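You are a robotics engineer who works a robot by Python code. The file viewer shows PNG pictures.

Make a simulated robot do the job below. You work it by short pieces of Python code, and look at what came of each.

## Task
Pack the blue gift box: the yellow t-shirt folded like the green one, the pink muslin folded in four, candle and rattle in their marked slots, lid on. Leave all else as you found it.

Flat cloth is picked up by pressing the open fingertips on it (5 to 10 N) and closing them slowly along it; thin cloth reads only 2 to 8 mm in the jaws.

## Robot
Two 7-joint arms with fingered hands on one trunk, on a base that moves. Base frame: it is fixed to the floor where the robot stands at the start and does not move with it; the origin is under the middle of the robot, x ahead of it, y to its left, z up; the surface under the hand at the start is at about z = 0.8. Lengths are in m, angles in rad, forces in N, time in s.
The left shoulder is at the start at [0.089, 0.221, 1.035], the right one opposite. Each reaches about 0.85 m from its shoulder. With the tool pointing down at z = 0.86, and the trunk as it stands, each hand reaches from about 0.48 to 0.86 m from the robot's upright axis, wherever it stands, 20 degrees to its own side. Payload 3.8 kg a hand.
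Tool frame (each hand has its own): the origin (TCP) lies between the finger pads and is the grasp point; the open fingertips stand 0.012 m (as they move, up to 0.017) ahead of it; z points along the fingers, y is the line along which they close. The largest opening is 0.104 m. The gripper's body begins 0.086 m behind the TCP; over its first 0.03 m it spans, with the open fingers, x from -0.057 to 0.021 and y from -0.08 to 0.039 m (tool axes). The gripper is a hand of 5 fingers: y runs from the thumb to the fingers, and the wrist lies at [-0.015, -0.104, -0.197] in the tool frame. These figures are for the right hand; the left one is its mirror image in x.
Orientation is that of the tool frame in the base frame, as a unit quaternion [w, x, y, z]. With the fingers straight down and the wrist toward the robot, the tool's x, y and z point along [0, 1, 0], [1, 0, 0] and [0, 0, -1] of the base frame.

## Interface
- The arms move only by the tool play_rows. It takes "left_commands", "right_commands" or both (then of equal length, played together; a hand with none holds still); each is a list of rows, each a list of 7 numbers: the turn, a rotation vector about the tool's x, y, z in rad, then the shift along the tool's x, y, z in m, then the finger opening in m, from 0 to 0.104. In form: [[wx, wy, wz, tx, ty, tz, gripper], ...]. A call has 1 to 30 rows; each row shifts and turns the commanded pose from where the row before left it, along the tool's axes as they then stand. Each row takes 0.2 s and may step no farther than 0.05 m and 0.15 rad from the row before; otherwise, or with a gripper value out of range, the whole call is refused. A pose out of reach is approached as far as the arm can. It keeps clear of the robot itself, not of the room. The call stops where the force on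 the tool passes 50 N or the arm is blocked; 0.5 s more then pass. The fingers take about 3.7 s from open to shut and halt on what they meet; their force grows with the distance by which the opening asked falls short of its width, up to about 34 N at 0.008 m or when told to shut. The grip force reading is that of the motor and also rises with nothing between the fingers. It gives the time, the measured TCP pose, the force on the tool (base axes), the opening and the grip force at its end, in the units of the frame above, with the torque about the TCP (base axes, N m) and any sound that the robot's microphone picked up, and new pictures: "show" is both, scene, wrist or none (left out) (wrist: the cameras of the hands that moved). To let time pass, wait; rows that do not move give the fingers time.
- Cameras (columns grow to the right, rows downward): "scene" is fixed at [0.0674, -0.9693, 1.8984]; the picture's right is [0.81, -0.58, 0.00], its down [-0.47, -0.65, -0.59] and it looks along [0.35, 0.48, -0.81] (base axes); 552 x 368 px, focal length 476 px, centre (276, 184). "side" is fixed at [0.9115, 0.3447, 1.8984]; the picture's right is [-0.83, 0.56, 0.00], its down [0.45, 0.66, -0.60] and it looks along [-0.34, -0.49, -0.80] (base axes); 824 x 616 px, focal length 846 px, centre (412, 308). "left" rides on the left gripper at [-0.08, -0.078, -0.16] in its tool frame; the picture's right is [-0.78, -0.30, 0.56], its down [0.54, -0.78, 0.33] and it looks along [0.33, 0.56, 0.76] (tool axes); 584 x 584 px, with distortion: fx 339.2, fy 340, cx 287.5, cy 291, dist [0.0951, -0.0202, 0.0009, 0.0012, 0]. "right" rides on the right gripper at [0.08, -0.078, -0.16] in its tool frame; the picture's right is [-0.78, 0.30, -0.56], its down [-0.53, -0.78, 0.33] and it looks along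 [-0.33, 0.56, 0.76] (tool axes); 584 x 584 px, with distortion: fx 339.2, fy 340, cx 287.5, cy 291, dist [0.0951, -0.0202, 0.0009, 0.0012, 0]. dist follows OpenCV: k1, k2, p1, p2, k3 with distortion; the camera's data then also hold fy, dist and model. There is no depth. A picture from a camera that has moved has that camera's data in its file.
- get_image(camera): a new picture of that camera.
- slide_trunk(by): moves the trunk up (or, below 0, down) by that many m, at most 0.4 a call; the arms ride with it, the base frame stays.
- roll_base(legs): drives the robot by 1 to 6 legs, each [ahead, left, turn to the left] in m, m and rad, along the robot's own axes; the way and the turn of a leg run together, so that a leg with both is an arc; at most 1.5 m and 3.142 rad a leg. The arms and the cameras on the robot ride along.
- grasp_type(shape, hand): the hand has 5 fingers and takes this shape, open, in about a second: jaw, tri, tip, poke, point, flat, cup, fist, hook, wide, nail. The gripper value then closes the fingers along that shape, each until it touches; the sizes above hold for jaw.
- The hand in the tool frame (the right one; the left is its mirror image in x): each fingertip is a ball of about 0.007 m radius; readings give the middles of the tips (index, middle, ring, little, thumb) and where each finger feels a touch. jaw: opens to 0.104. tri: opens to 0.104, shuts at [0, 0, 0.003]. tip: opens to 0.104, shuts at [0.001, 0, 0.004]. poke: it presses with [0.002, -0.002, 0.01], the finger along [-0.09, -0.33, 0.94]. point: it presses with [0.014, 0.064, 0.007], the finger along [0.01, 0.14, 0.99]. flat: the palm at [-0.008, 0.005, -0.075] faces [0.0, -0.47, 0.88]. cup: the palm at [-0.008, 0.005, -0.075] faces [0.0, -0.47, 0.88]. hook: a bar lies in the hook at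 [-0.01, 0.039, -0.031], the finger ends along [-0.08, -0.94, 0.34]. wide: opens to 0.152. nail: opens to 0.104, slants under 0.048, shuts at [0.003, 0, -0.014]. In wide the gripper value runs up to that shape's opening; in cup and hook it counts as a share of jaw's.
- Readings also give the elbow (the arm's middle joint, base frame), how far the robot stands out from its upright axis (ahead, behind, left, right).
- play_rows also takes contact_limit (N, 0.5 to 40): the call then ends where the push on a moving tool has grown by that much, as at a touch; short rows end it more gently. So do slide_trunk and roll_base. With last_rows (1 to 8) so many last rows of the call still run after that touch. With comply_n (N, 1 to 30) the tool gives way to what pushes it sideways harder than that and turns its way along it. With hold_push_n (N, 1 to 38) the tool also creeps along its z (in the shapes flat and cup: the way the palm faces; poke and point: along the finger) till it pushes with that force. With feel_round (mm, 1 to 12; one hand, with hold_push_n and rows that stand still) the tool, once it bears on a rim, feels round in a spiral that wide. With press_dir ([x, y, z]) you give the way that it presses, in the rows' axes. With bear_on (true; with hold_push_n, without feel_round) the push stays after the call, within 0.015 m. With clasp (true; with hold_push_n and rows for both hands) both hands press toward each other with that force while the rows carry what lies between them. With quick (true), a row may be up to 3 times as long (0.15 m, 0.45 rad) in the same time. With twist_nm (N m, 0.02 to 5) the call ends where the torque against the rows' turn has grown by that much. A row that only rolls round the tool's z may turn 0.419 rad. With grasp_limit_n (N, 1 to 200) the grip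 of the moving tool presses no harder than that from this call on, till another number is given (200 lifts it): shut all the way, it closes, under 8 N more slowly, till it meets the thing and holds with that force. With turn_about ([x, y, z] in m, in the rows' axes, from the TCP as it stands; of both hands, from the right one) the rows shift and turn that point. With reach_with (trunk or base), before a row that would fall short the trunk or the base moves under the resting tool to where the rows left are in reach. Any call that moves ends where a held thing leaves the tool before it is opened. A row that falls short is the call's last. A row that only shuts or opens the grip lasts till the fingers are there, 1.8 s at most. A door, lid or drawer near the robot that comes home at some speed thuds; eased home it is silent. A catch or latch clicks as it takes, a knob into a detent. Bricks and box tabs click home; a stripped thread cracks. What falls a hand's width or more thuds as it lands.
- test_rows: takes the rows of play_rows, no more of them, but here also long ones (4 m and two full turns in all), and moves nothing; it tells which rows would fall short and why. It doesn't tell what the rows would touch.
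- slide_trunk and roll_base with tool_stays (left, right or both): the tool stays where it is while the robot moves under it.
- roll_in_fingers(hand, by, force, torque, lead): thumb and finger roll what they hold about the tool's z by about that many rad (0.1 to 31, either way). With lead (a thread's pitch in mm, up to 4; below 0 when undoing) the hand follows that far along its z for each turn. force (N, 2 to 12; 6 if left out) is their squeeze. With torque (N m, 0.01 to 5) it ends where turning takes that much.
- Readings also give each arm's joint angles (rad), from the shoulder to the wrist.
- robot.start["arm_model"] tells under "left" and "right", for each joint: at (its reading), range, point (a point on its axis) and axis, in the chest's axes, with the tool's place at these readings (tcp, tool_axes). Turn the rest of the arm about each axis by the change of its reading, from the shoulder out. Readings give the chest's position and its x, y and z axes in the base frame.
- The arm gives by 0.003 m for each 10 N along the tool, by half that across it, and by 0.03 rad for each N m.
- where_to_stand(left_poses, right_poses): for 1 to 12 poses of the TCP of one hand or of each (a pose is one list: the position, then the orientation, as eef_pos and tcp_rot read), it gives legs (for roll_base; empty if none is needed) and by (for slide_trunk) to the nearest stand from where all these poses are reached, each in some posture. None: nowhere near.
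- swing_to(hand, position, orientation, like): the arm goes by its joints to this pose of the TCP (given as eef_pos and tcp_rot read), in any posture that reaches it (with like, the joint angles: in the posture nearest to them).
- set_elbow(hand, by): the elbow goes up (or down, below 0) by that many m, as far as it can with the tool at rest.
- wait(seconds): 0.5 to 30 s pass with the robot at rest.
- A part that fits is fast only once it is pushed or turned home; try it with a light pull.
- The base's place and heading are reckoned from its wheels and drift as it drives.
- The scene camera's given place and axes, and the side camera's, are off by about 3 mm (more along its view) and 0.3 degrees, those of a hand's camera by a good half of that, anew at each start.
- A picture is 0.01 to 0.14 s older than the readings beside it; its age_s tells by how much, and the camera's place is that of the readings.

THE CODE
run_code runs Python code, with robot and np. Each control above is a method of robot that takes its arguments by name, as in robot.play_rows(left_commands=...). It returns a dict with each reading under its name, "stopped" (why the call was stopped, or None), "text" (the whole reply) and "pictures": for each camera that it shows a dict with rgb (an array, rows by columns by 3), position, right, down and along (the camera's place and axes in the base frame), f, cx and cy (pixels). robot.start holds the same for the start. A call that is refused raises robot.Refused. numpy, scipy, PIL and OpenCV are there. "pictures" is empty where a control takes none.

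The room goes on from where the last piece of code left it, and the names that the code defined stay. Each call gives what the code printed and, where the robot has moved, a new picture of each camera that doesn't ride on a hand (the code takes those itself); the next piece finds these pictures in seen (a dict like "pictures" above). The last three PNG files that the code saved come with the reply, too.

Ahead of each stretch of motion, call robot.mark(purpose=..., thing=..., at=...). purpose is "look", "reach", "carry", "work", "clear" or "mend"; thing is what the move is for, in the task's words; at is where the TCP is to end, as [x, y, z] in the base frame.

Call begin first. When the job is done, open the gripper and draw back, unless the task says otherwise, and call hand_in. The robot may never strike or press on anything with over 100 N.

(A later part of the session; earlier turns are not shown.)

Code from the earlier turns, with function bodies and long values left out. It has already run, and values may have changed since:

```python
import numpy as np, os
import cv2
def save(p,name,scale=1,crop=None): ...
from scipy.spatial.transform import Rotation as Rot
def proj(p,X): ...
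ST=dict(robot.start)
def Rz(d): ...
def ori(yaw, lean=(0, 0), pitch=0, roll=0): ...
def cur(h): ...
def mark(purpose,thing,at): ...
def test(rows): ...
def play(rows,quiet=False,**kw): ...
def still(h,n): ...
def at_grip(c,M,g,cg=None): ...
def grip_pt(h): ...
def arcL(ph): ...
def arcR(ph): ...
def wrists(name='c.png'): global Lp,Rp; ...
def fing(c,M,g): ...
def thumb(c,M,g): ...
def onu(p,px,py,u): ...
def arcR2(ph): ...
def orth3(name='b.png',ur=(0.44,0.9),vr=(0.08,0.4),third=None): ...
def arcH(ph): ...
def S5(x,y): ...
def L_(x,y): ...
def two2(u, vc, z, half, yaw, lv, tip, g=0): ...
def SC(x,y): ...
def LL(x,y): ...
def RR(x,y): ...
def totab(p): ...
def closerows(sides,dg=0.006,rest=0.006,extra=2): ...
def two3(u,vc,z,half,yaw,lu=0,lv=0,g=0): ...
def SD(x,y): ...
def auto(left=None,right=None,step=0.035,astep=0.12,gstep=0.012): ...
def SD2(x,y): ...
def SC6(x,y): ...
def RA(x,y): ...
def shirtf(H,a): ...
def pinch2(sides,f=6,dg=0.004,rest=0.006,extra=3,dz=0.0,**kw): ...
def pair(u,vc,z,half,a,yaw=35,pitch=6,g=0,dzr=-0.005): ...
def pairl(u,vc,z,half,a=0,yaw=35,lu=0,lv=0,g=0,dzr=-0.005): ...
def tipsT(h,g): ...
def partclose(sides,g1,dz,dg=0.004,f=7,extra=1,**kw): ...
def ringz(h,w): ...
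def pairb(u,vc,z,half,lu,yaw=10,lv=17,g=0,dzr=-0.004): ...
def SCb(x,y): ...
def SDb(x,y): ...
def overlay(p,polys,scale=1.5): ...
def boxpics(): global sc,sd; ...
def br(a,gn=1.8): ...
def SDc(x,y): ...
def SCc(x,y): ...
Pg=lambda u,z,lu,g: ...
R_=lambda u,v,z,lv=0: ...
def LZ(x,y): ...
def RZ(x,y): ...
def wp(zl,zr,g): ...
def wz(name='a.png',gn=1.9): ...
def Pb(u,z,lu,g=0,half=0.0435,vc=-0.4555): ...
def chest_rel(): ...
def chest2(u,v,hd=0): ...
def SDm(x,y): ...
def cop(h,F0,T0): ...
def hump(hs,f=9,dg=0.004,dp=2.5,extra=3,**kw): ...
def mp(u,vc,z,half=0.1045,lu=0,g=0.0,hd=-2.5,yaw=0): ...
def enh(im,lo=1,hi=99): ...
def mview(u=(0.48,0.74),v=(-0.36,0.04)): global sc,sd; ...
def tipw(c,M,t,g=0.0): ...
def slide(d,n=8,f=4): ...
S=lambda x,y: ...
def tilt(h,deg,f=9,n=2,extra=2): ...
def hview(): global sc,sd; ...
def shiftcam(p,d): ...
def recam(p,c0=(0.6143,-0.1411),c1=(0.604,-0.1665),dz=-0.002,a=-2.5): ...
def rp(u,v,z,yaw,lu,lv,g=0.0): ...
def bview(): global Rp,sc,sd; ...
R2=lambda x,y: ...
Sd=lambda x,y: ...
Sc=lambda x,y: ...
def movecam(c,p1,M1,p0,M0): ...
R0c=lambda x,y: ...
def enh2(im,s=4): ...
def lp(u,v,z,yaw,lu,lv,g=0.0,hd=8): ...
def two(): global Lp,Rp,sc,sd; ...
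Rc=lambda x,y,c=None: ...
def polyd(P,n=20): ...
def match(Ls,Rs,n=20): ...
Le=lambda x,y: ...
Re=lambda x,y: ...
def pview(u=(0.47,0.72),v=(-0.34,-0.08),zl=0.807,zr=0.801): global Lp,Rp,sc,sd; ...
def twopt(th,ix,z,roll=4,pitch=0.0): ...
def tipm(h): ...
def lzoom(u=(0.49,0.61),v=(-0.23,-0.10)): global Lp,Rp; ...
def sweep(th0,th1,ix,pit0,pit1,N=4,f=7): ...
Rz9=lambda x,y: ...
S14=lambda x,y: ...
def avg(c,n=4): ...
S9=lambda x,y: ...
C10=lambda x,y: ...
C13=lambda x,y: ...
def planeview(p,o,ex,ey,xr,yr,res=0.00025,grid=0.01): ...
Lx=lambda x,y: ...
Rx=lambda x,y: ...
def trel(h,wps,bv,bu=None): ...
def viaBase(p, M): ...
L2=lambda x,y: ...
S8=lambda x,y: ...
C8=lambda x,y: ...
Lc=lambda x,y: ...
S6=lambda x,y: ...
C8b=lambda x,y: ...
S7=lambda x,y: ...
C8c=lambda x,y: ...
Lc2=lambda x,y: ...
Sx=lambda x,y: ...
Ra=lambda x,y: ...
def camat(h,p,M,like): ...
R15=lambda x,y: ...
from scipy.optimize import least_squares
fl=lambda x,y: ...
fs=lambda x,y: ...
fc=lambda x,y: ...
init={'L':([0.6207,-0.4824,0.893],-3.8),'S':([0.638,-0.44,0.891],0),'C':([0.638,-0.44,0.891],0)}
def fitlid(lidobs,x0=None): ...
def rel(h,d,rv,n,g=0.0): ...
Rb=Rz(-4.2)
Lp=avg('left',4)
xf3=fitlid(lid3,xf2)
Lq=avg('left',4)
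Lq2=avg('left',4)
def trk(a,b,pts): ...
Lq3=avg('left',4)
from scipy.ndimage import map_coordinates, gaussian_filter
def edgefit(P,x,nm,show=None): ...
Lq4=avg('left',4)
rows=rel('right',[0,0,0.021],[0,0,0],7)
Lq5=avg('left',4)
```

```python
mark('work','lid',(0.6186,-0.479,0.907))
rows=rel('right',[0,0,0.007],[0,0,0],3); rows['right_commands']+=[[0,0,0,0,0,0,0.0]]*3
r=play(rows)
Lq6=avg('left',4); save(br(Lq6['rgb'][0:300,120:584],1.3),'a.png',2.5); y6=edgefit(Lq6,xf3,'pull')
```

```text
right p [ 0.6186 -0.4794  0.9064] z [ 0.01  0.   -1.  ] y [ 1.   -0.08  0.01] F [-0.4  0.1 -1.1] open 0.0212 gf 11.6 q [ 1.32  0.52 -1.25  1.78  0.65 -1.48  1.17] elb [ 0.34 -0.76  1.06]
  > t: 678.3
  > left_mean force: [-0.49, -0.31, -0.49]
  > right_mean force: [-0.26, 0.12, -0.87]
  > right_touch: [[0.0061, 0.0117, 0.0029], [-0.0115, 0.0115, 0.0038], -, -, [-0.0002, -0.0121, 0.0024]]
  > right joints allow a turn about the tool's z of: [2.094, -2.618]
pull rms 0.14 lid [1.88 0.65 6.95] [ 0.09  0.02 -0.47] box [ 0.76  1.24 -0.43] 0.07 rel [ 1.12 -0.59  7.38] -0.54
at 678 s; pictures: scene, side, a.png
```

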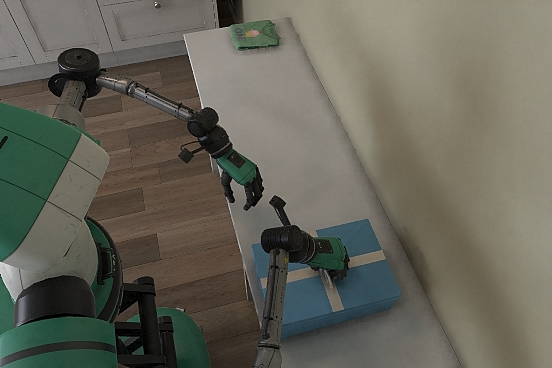

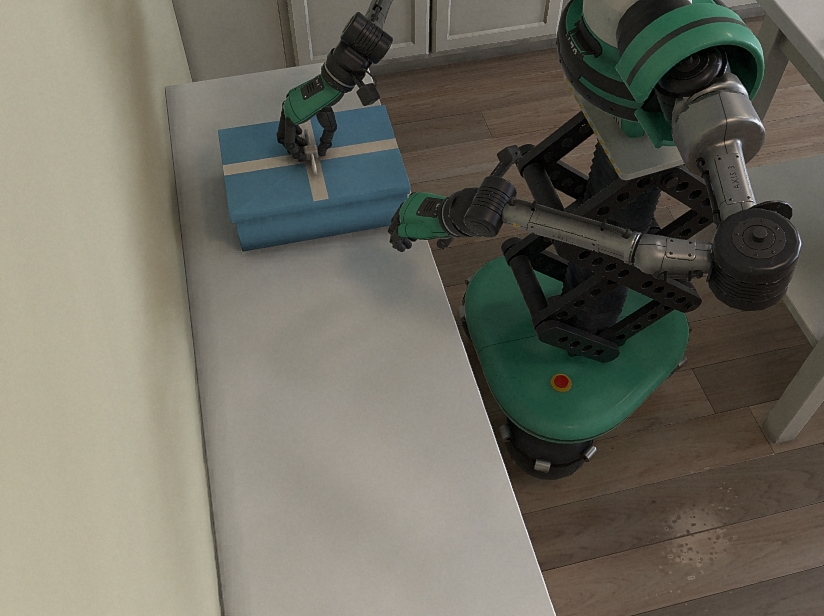

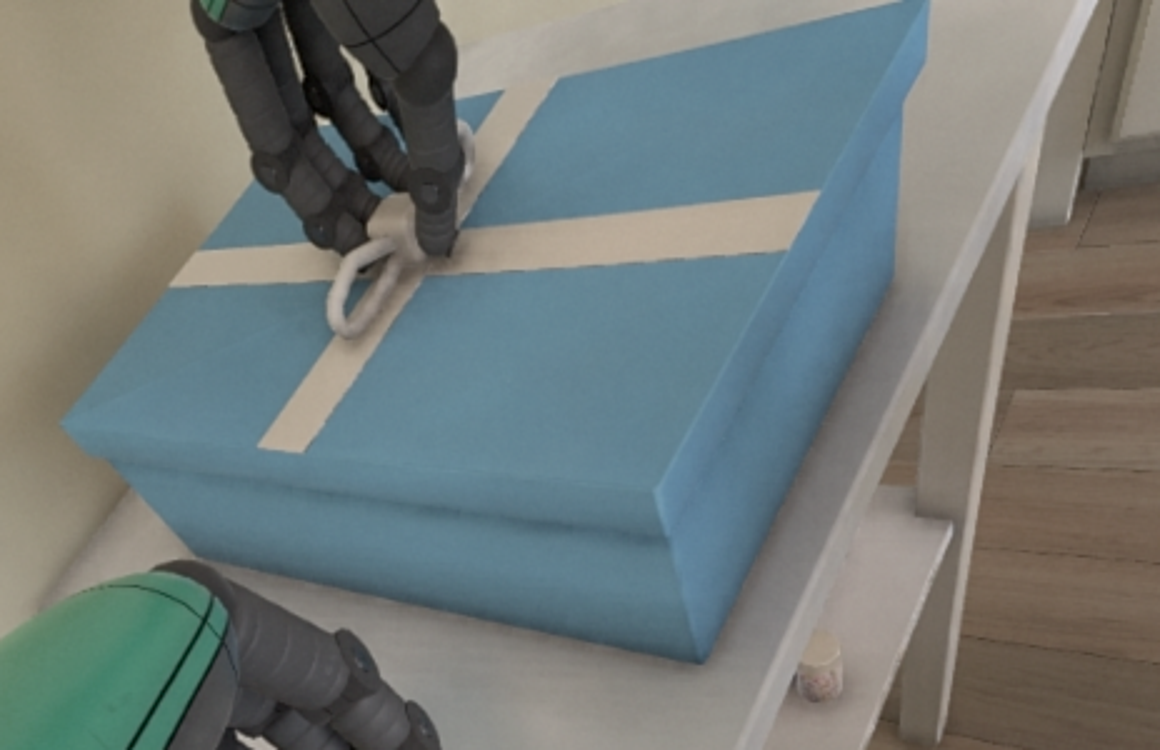

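```python
mark('carry','lid',(0.6183,-0.479,0.9035))
rows=rel('right',Rb@[-0.0007,0.0003,-0.0055],[0,0,0],3); rows['right_commands']+=[[0,0,0,0,0,0,0.0]]
play(rows)
p,M=cur('right')
mark('clear','lid',(0.52,-0.62,1.0))
rows=rel('right',[0,0,0.001],[0,0,0],1,g=0.028); rows['right_commands']+=rel('right',[0,0,0.002],[0,0,0],1,g=0.038)['right_commands']+rel('right',[0,0,0.003],[0,0,0],1,g=0.044)['right_commands']
play(rows)
if ST['right_opening']>0.033:
    p,M=cur('right')
    rows=auto(right=[(p+[0,0,0.025],M,0.05),(p+[-0.005,-0.01,0.06],M,0.055),(np.array([0.57,-0.57,0.995]),Rz(0)@ori(8,lean=(3,0)),0.06),(np.array([0.52,-0.67,1.0]),ori(18,lean=(6,0)),0.06)],step=0.022)
    if test(rows): play(rows)
Lq7=avg('left',4); sd=avg('side',4); sc=avg('scene',4)
y7=edgefit(Lq7,xf3,'final')
save(br(Lq7['rgb'][0:300,120:584],1.3),'a.png',2.5); save(br(sd['rgb'][60:270,190:440],1.4),'b.png',4.5); save(br(sc['rgb'],1.4),'c.png',2.4)
```

```text
right p [ 0.6176 -0.479   0.9033] z [ 0.01  0.   -1.  ] y [ 1.   -0.08  0.01] F [-0.8 -0.3  3.5] open 0.0212 gf 12.2 q [ 1.31  0.52 -1.26  1.78  0.65 -1.48  1.17] elb [ 0.34 -0.76  1.05]
  > t: 679.2
  > right_touch: [[0.0068, 0.0121, 0.0037], [-0.0114, 0.0118, 0.0033], -, -, [0.0005, -0.0115, 0.0032]]
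  > right joints allow a turn about the tool's z of: [2.094, -2.618]
right p [ 0.6173 -0.4792  0.9068] z [ 0.01  0.   -1.  ] y [ 1.   -0.08  0.01] F [-0.3  0.2  0.5] open 0.0447 gf 0.1 q [ 1.32  0.52 -1.25  1.78  0.65 -1.48  1.17] elb [ 0.34 -0.76  1.06]
  > t: 681.5
  > right joints allow a turn about the tool's z of: [2.094, -2.618]
rows 13 | every row is in reach
right p [ 0.5192 -0.67    1.0004] z [-0.1   0.   -0.99] y [ 0.95  0.31 -0.1 ] F [-0.5  0.2  0.5] open 0.0577 gf 0.1 q [ 1.24  1.26 -0.87  2.09  1.38 -1.34  0.42] elb [ 0.19 -0.9   1.12]
  > t: 684.5
  > right joints allow a turn about the tool's z of: [2.793, -3.142]
final rms 0.14 lid [1.74 0.35 4.24] [ 0.03 -0.07 -0.58] box [ 1.26  1.37 -0.45] -0.04 rel [ 0.48 -1.02  4.69] -0.55
at 685 s; pictures: scene, side, a.png, b.png, c.png
```

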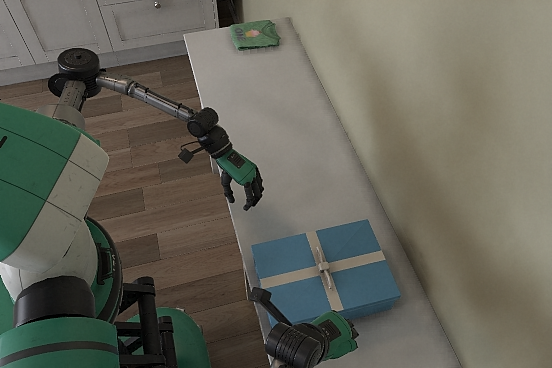

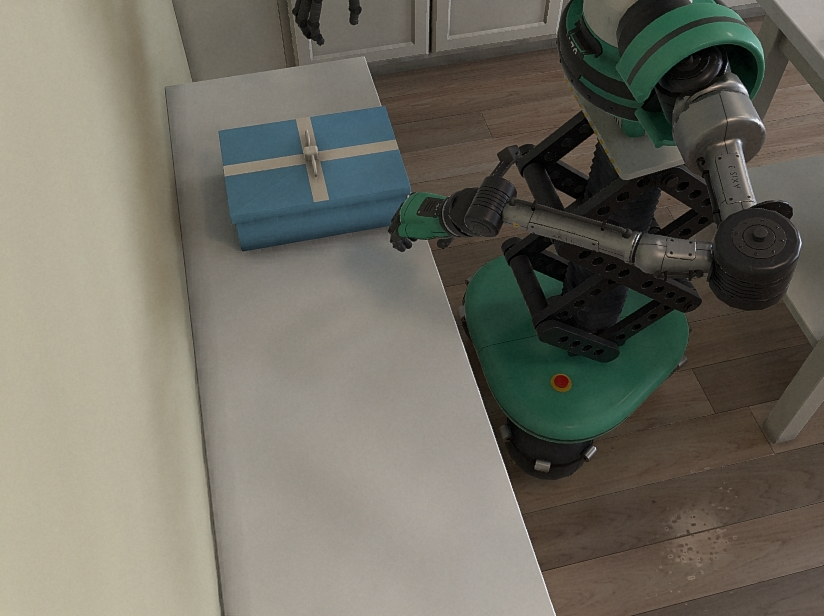

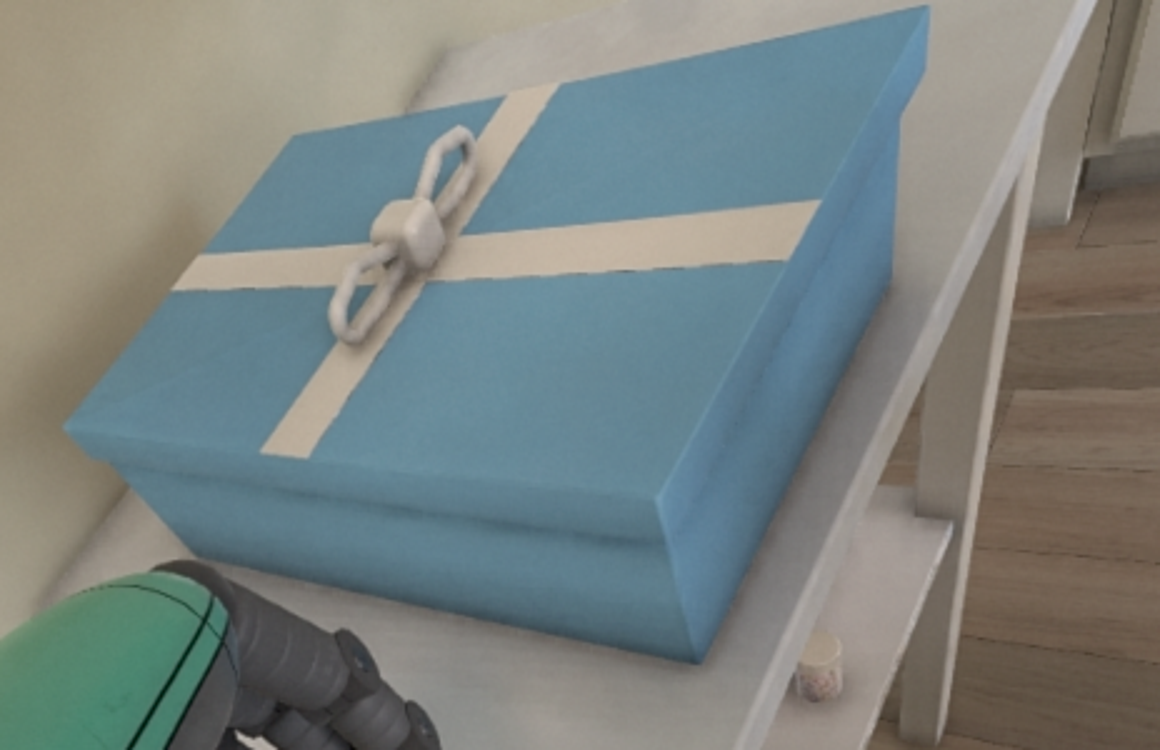

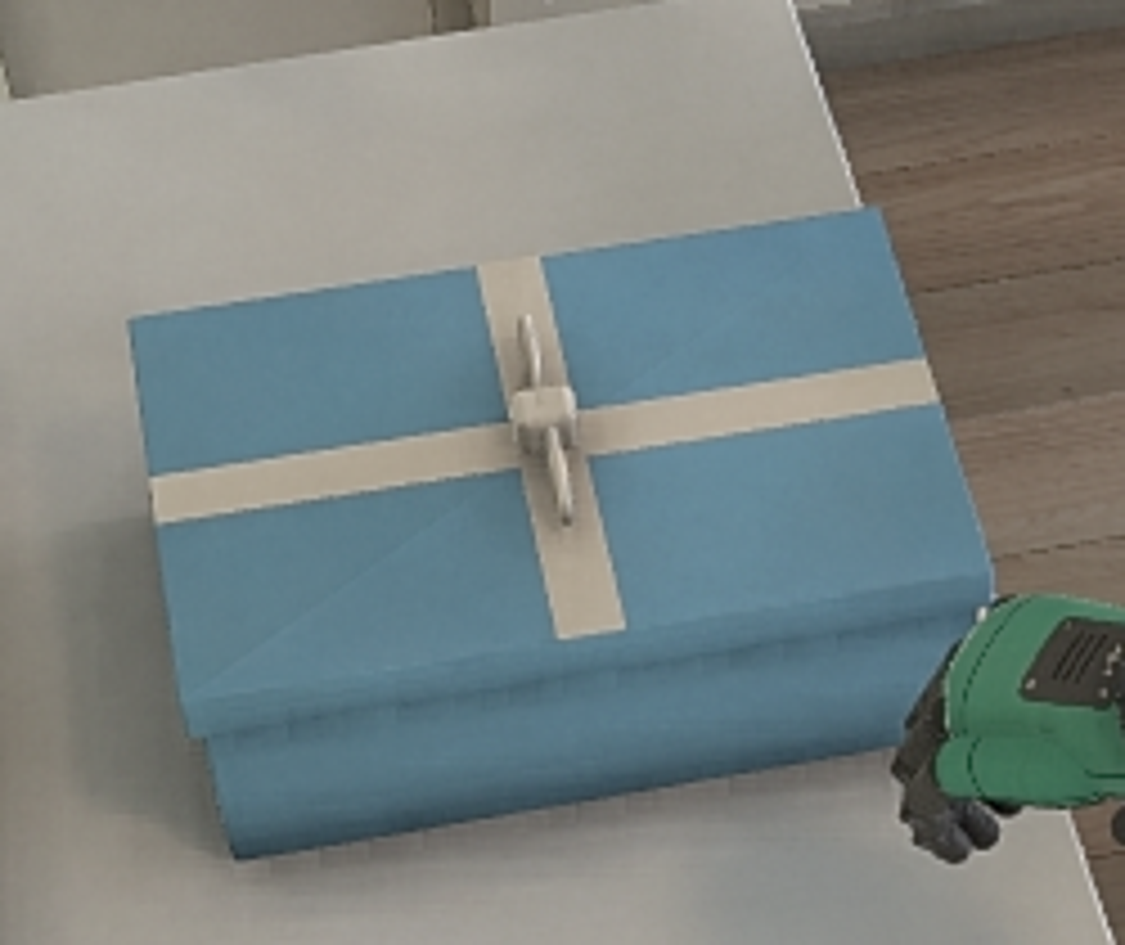

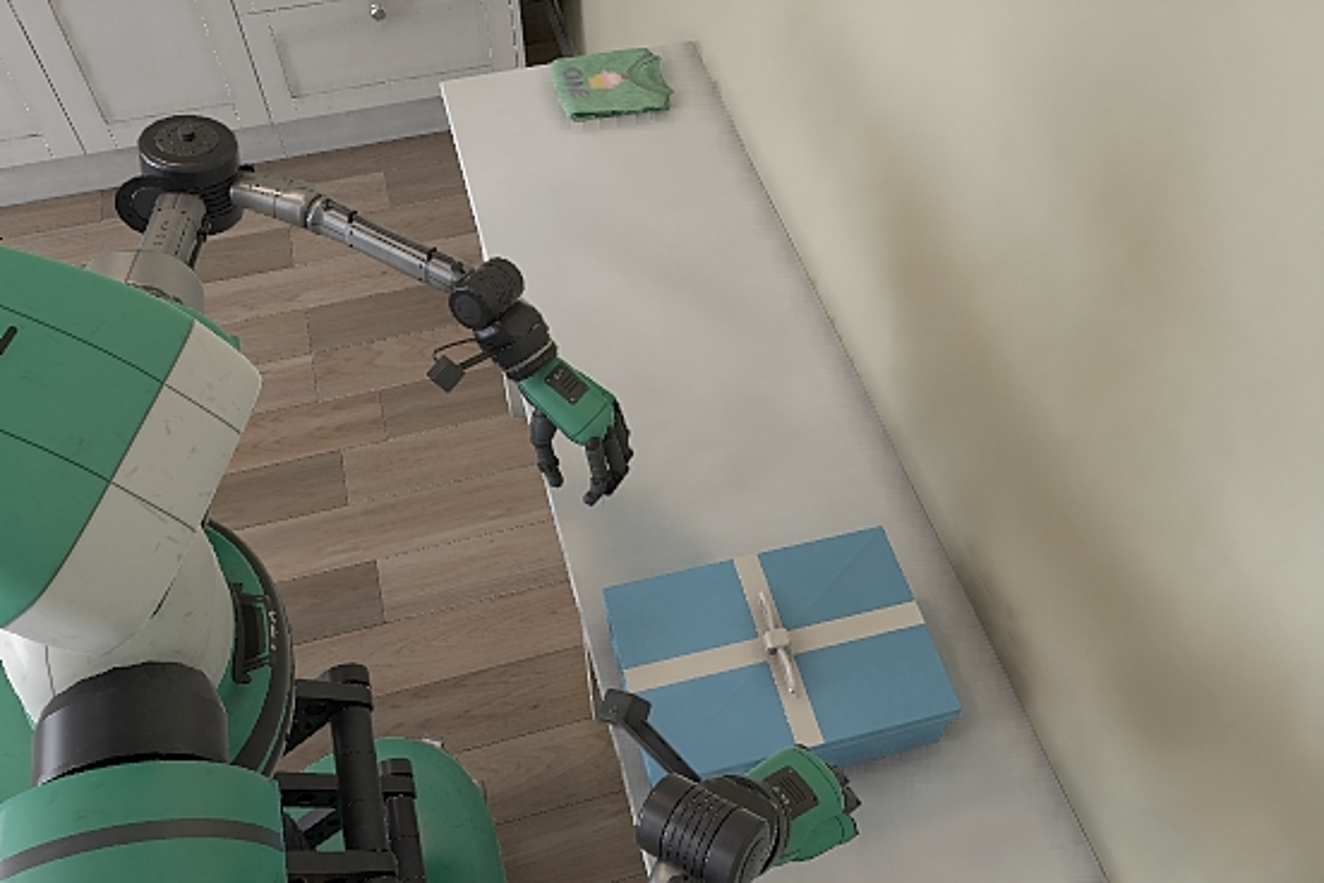

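Request:
hand_in()

```text
Handed in.
```

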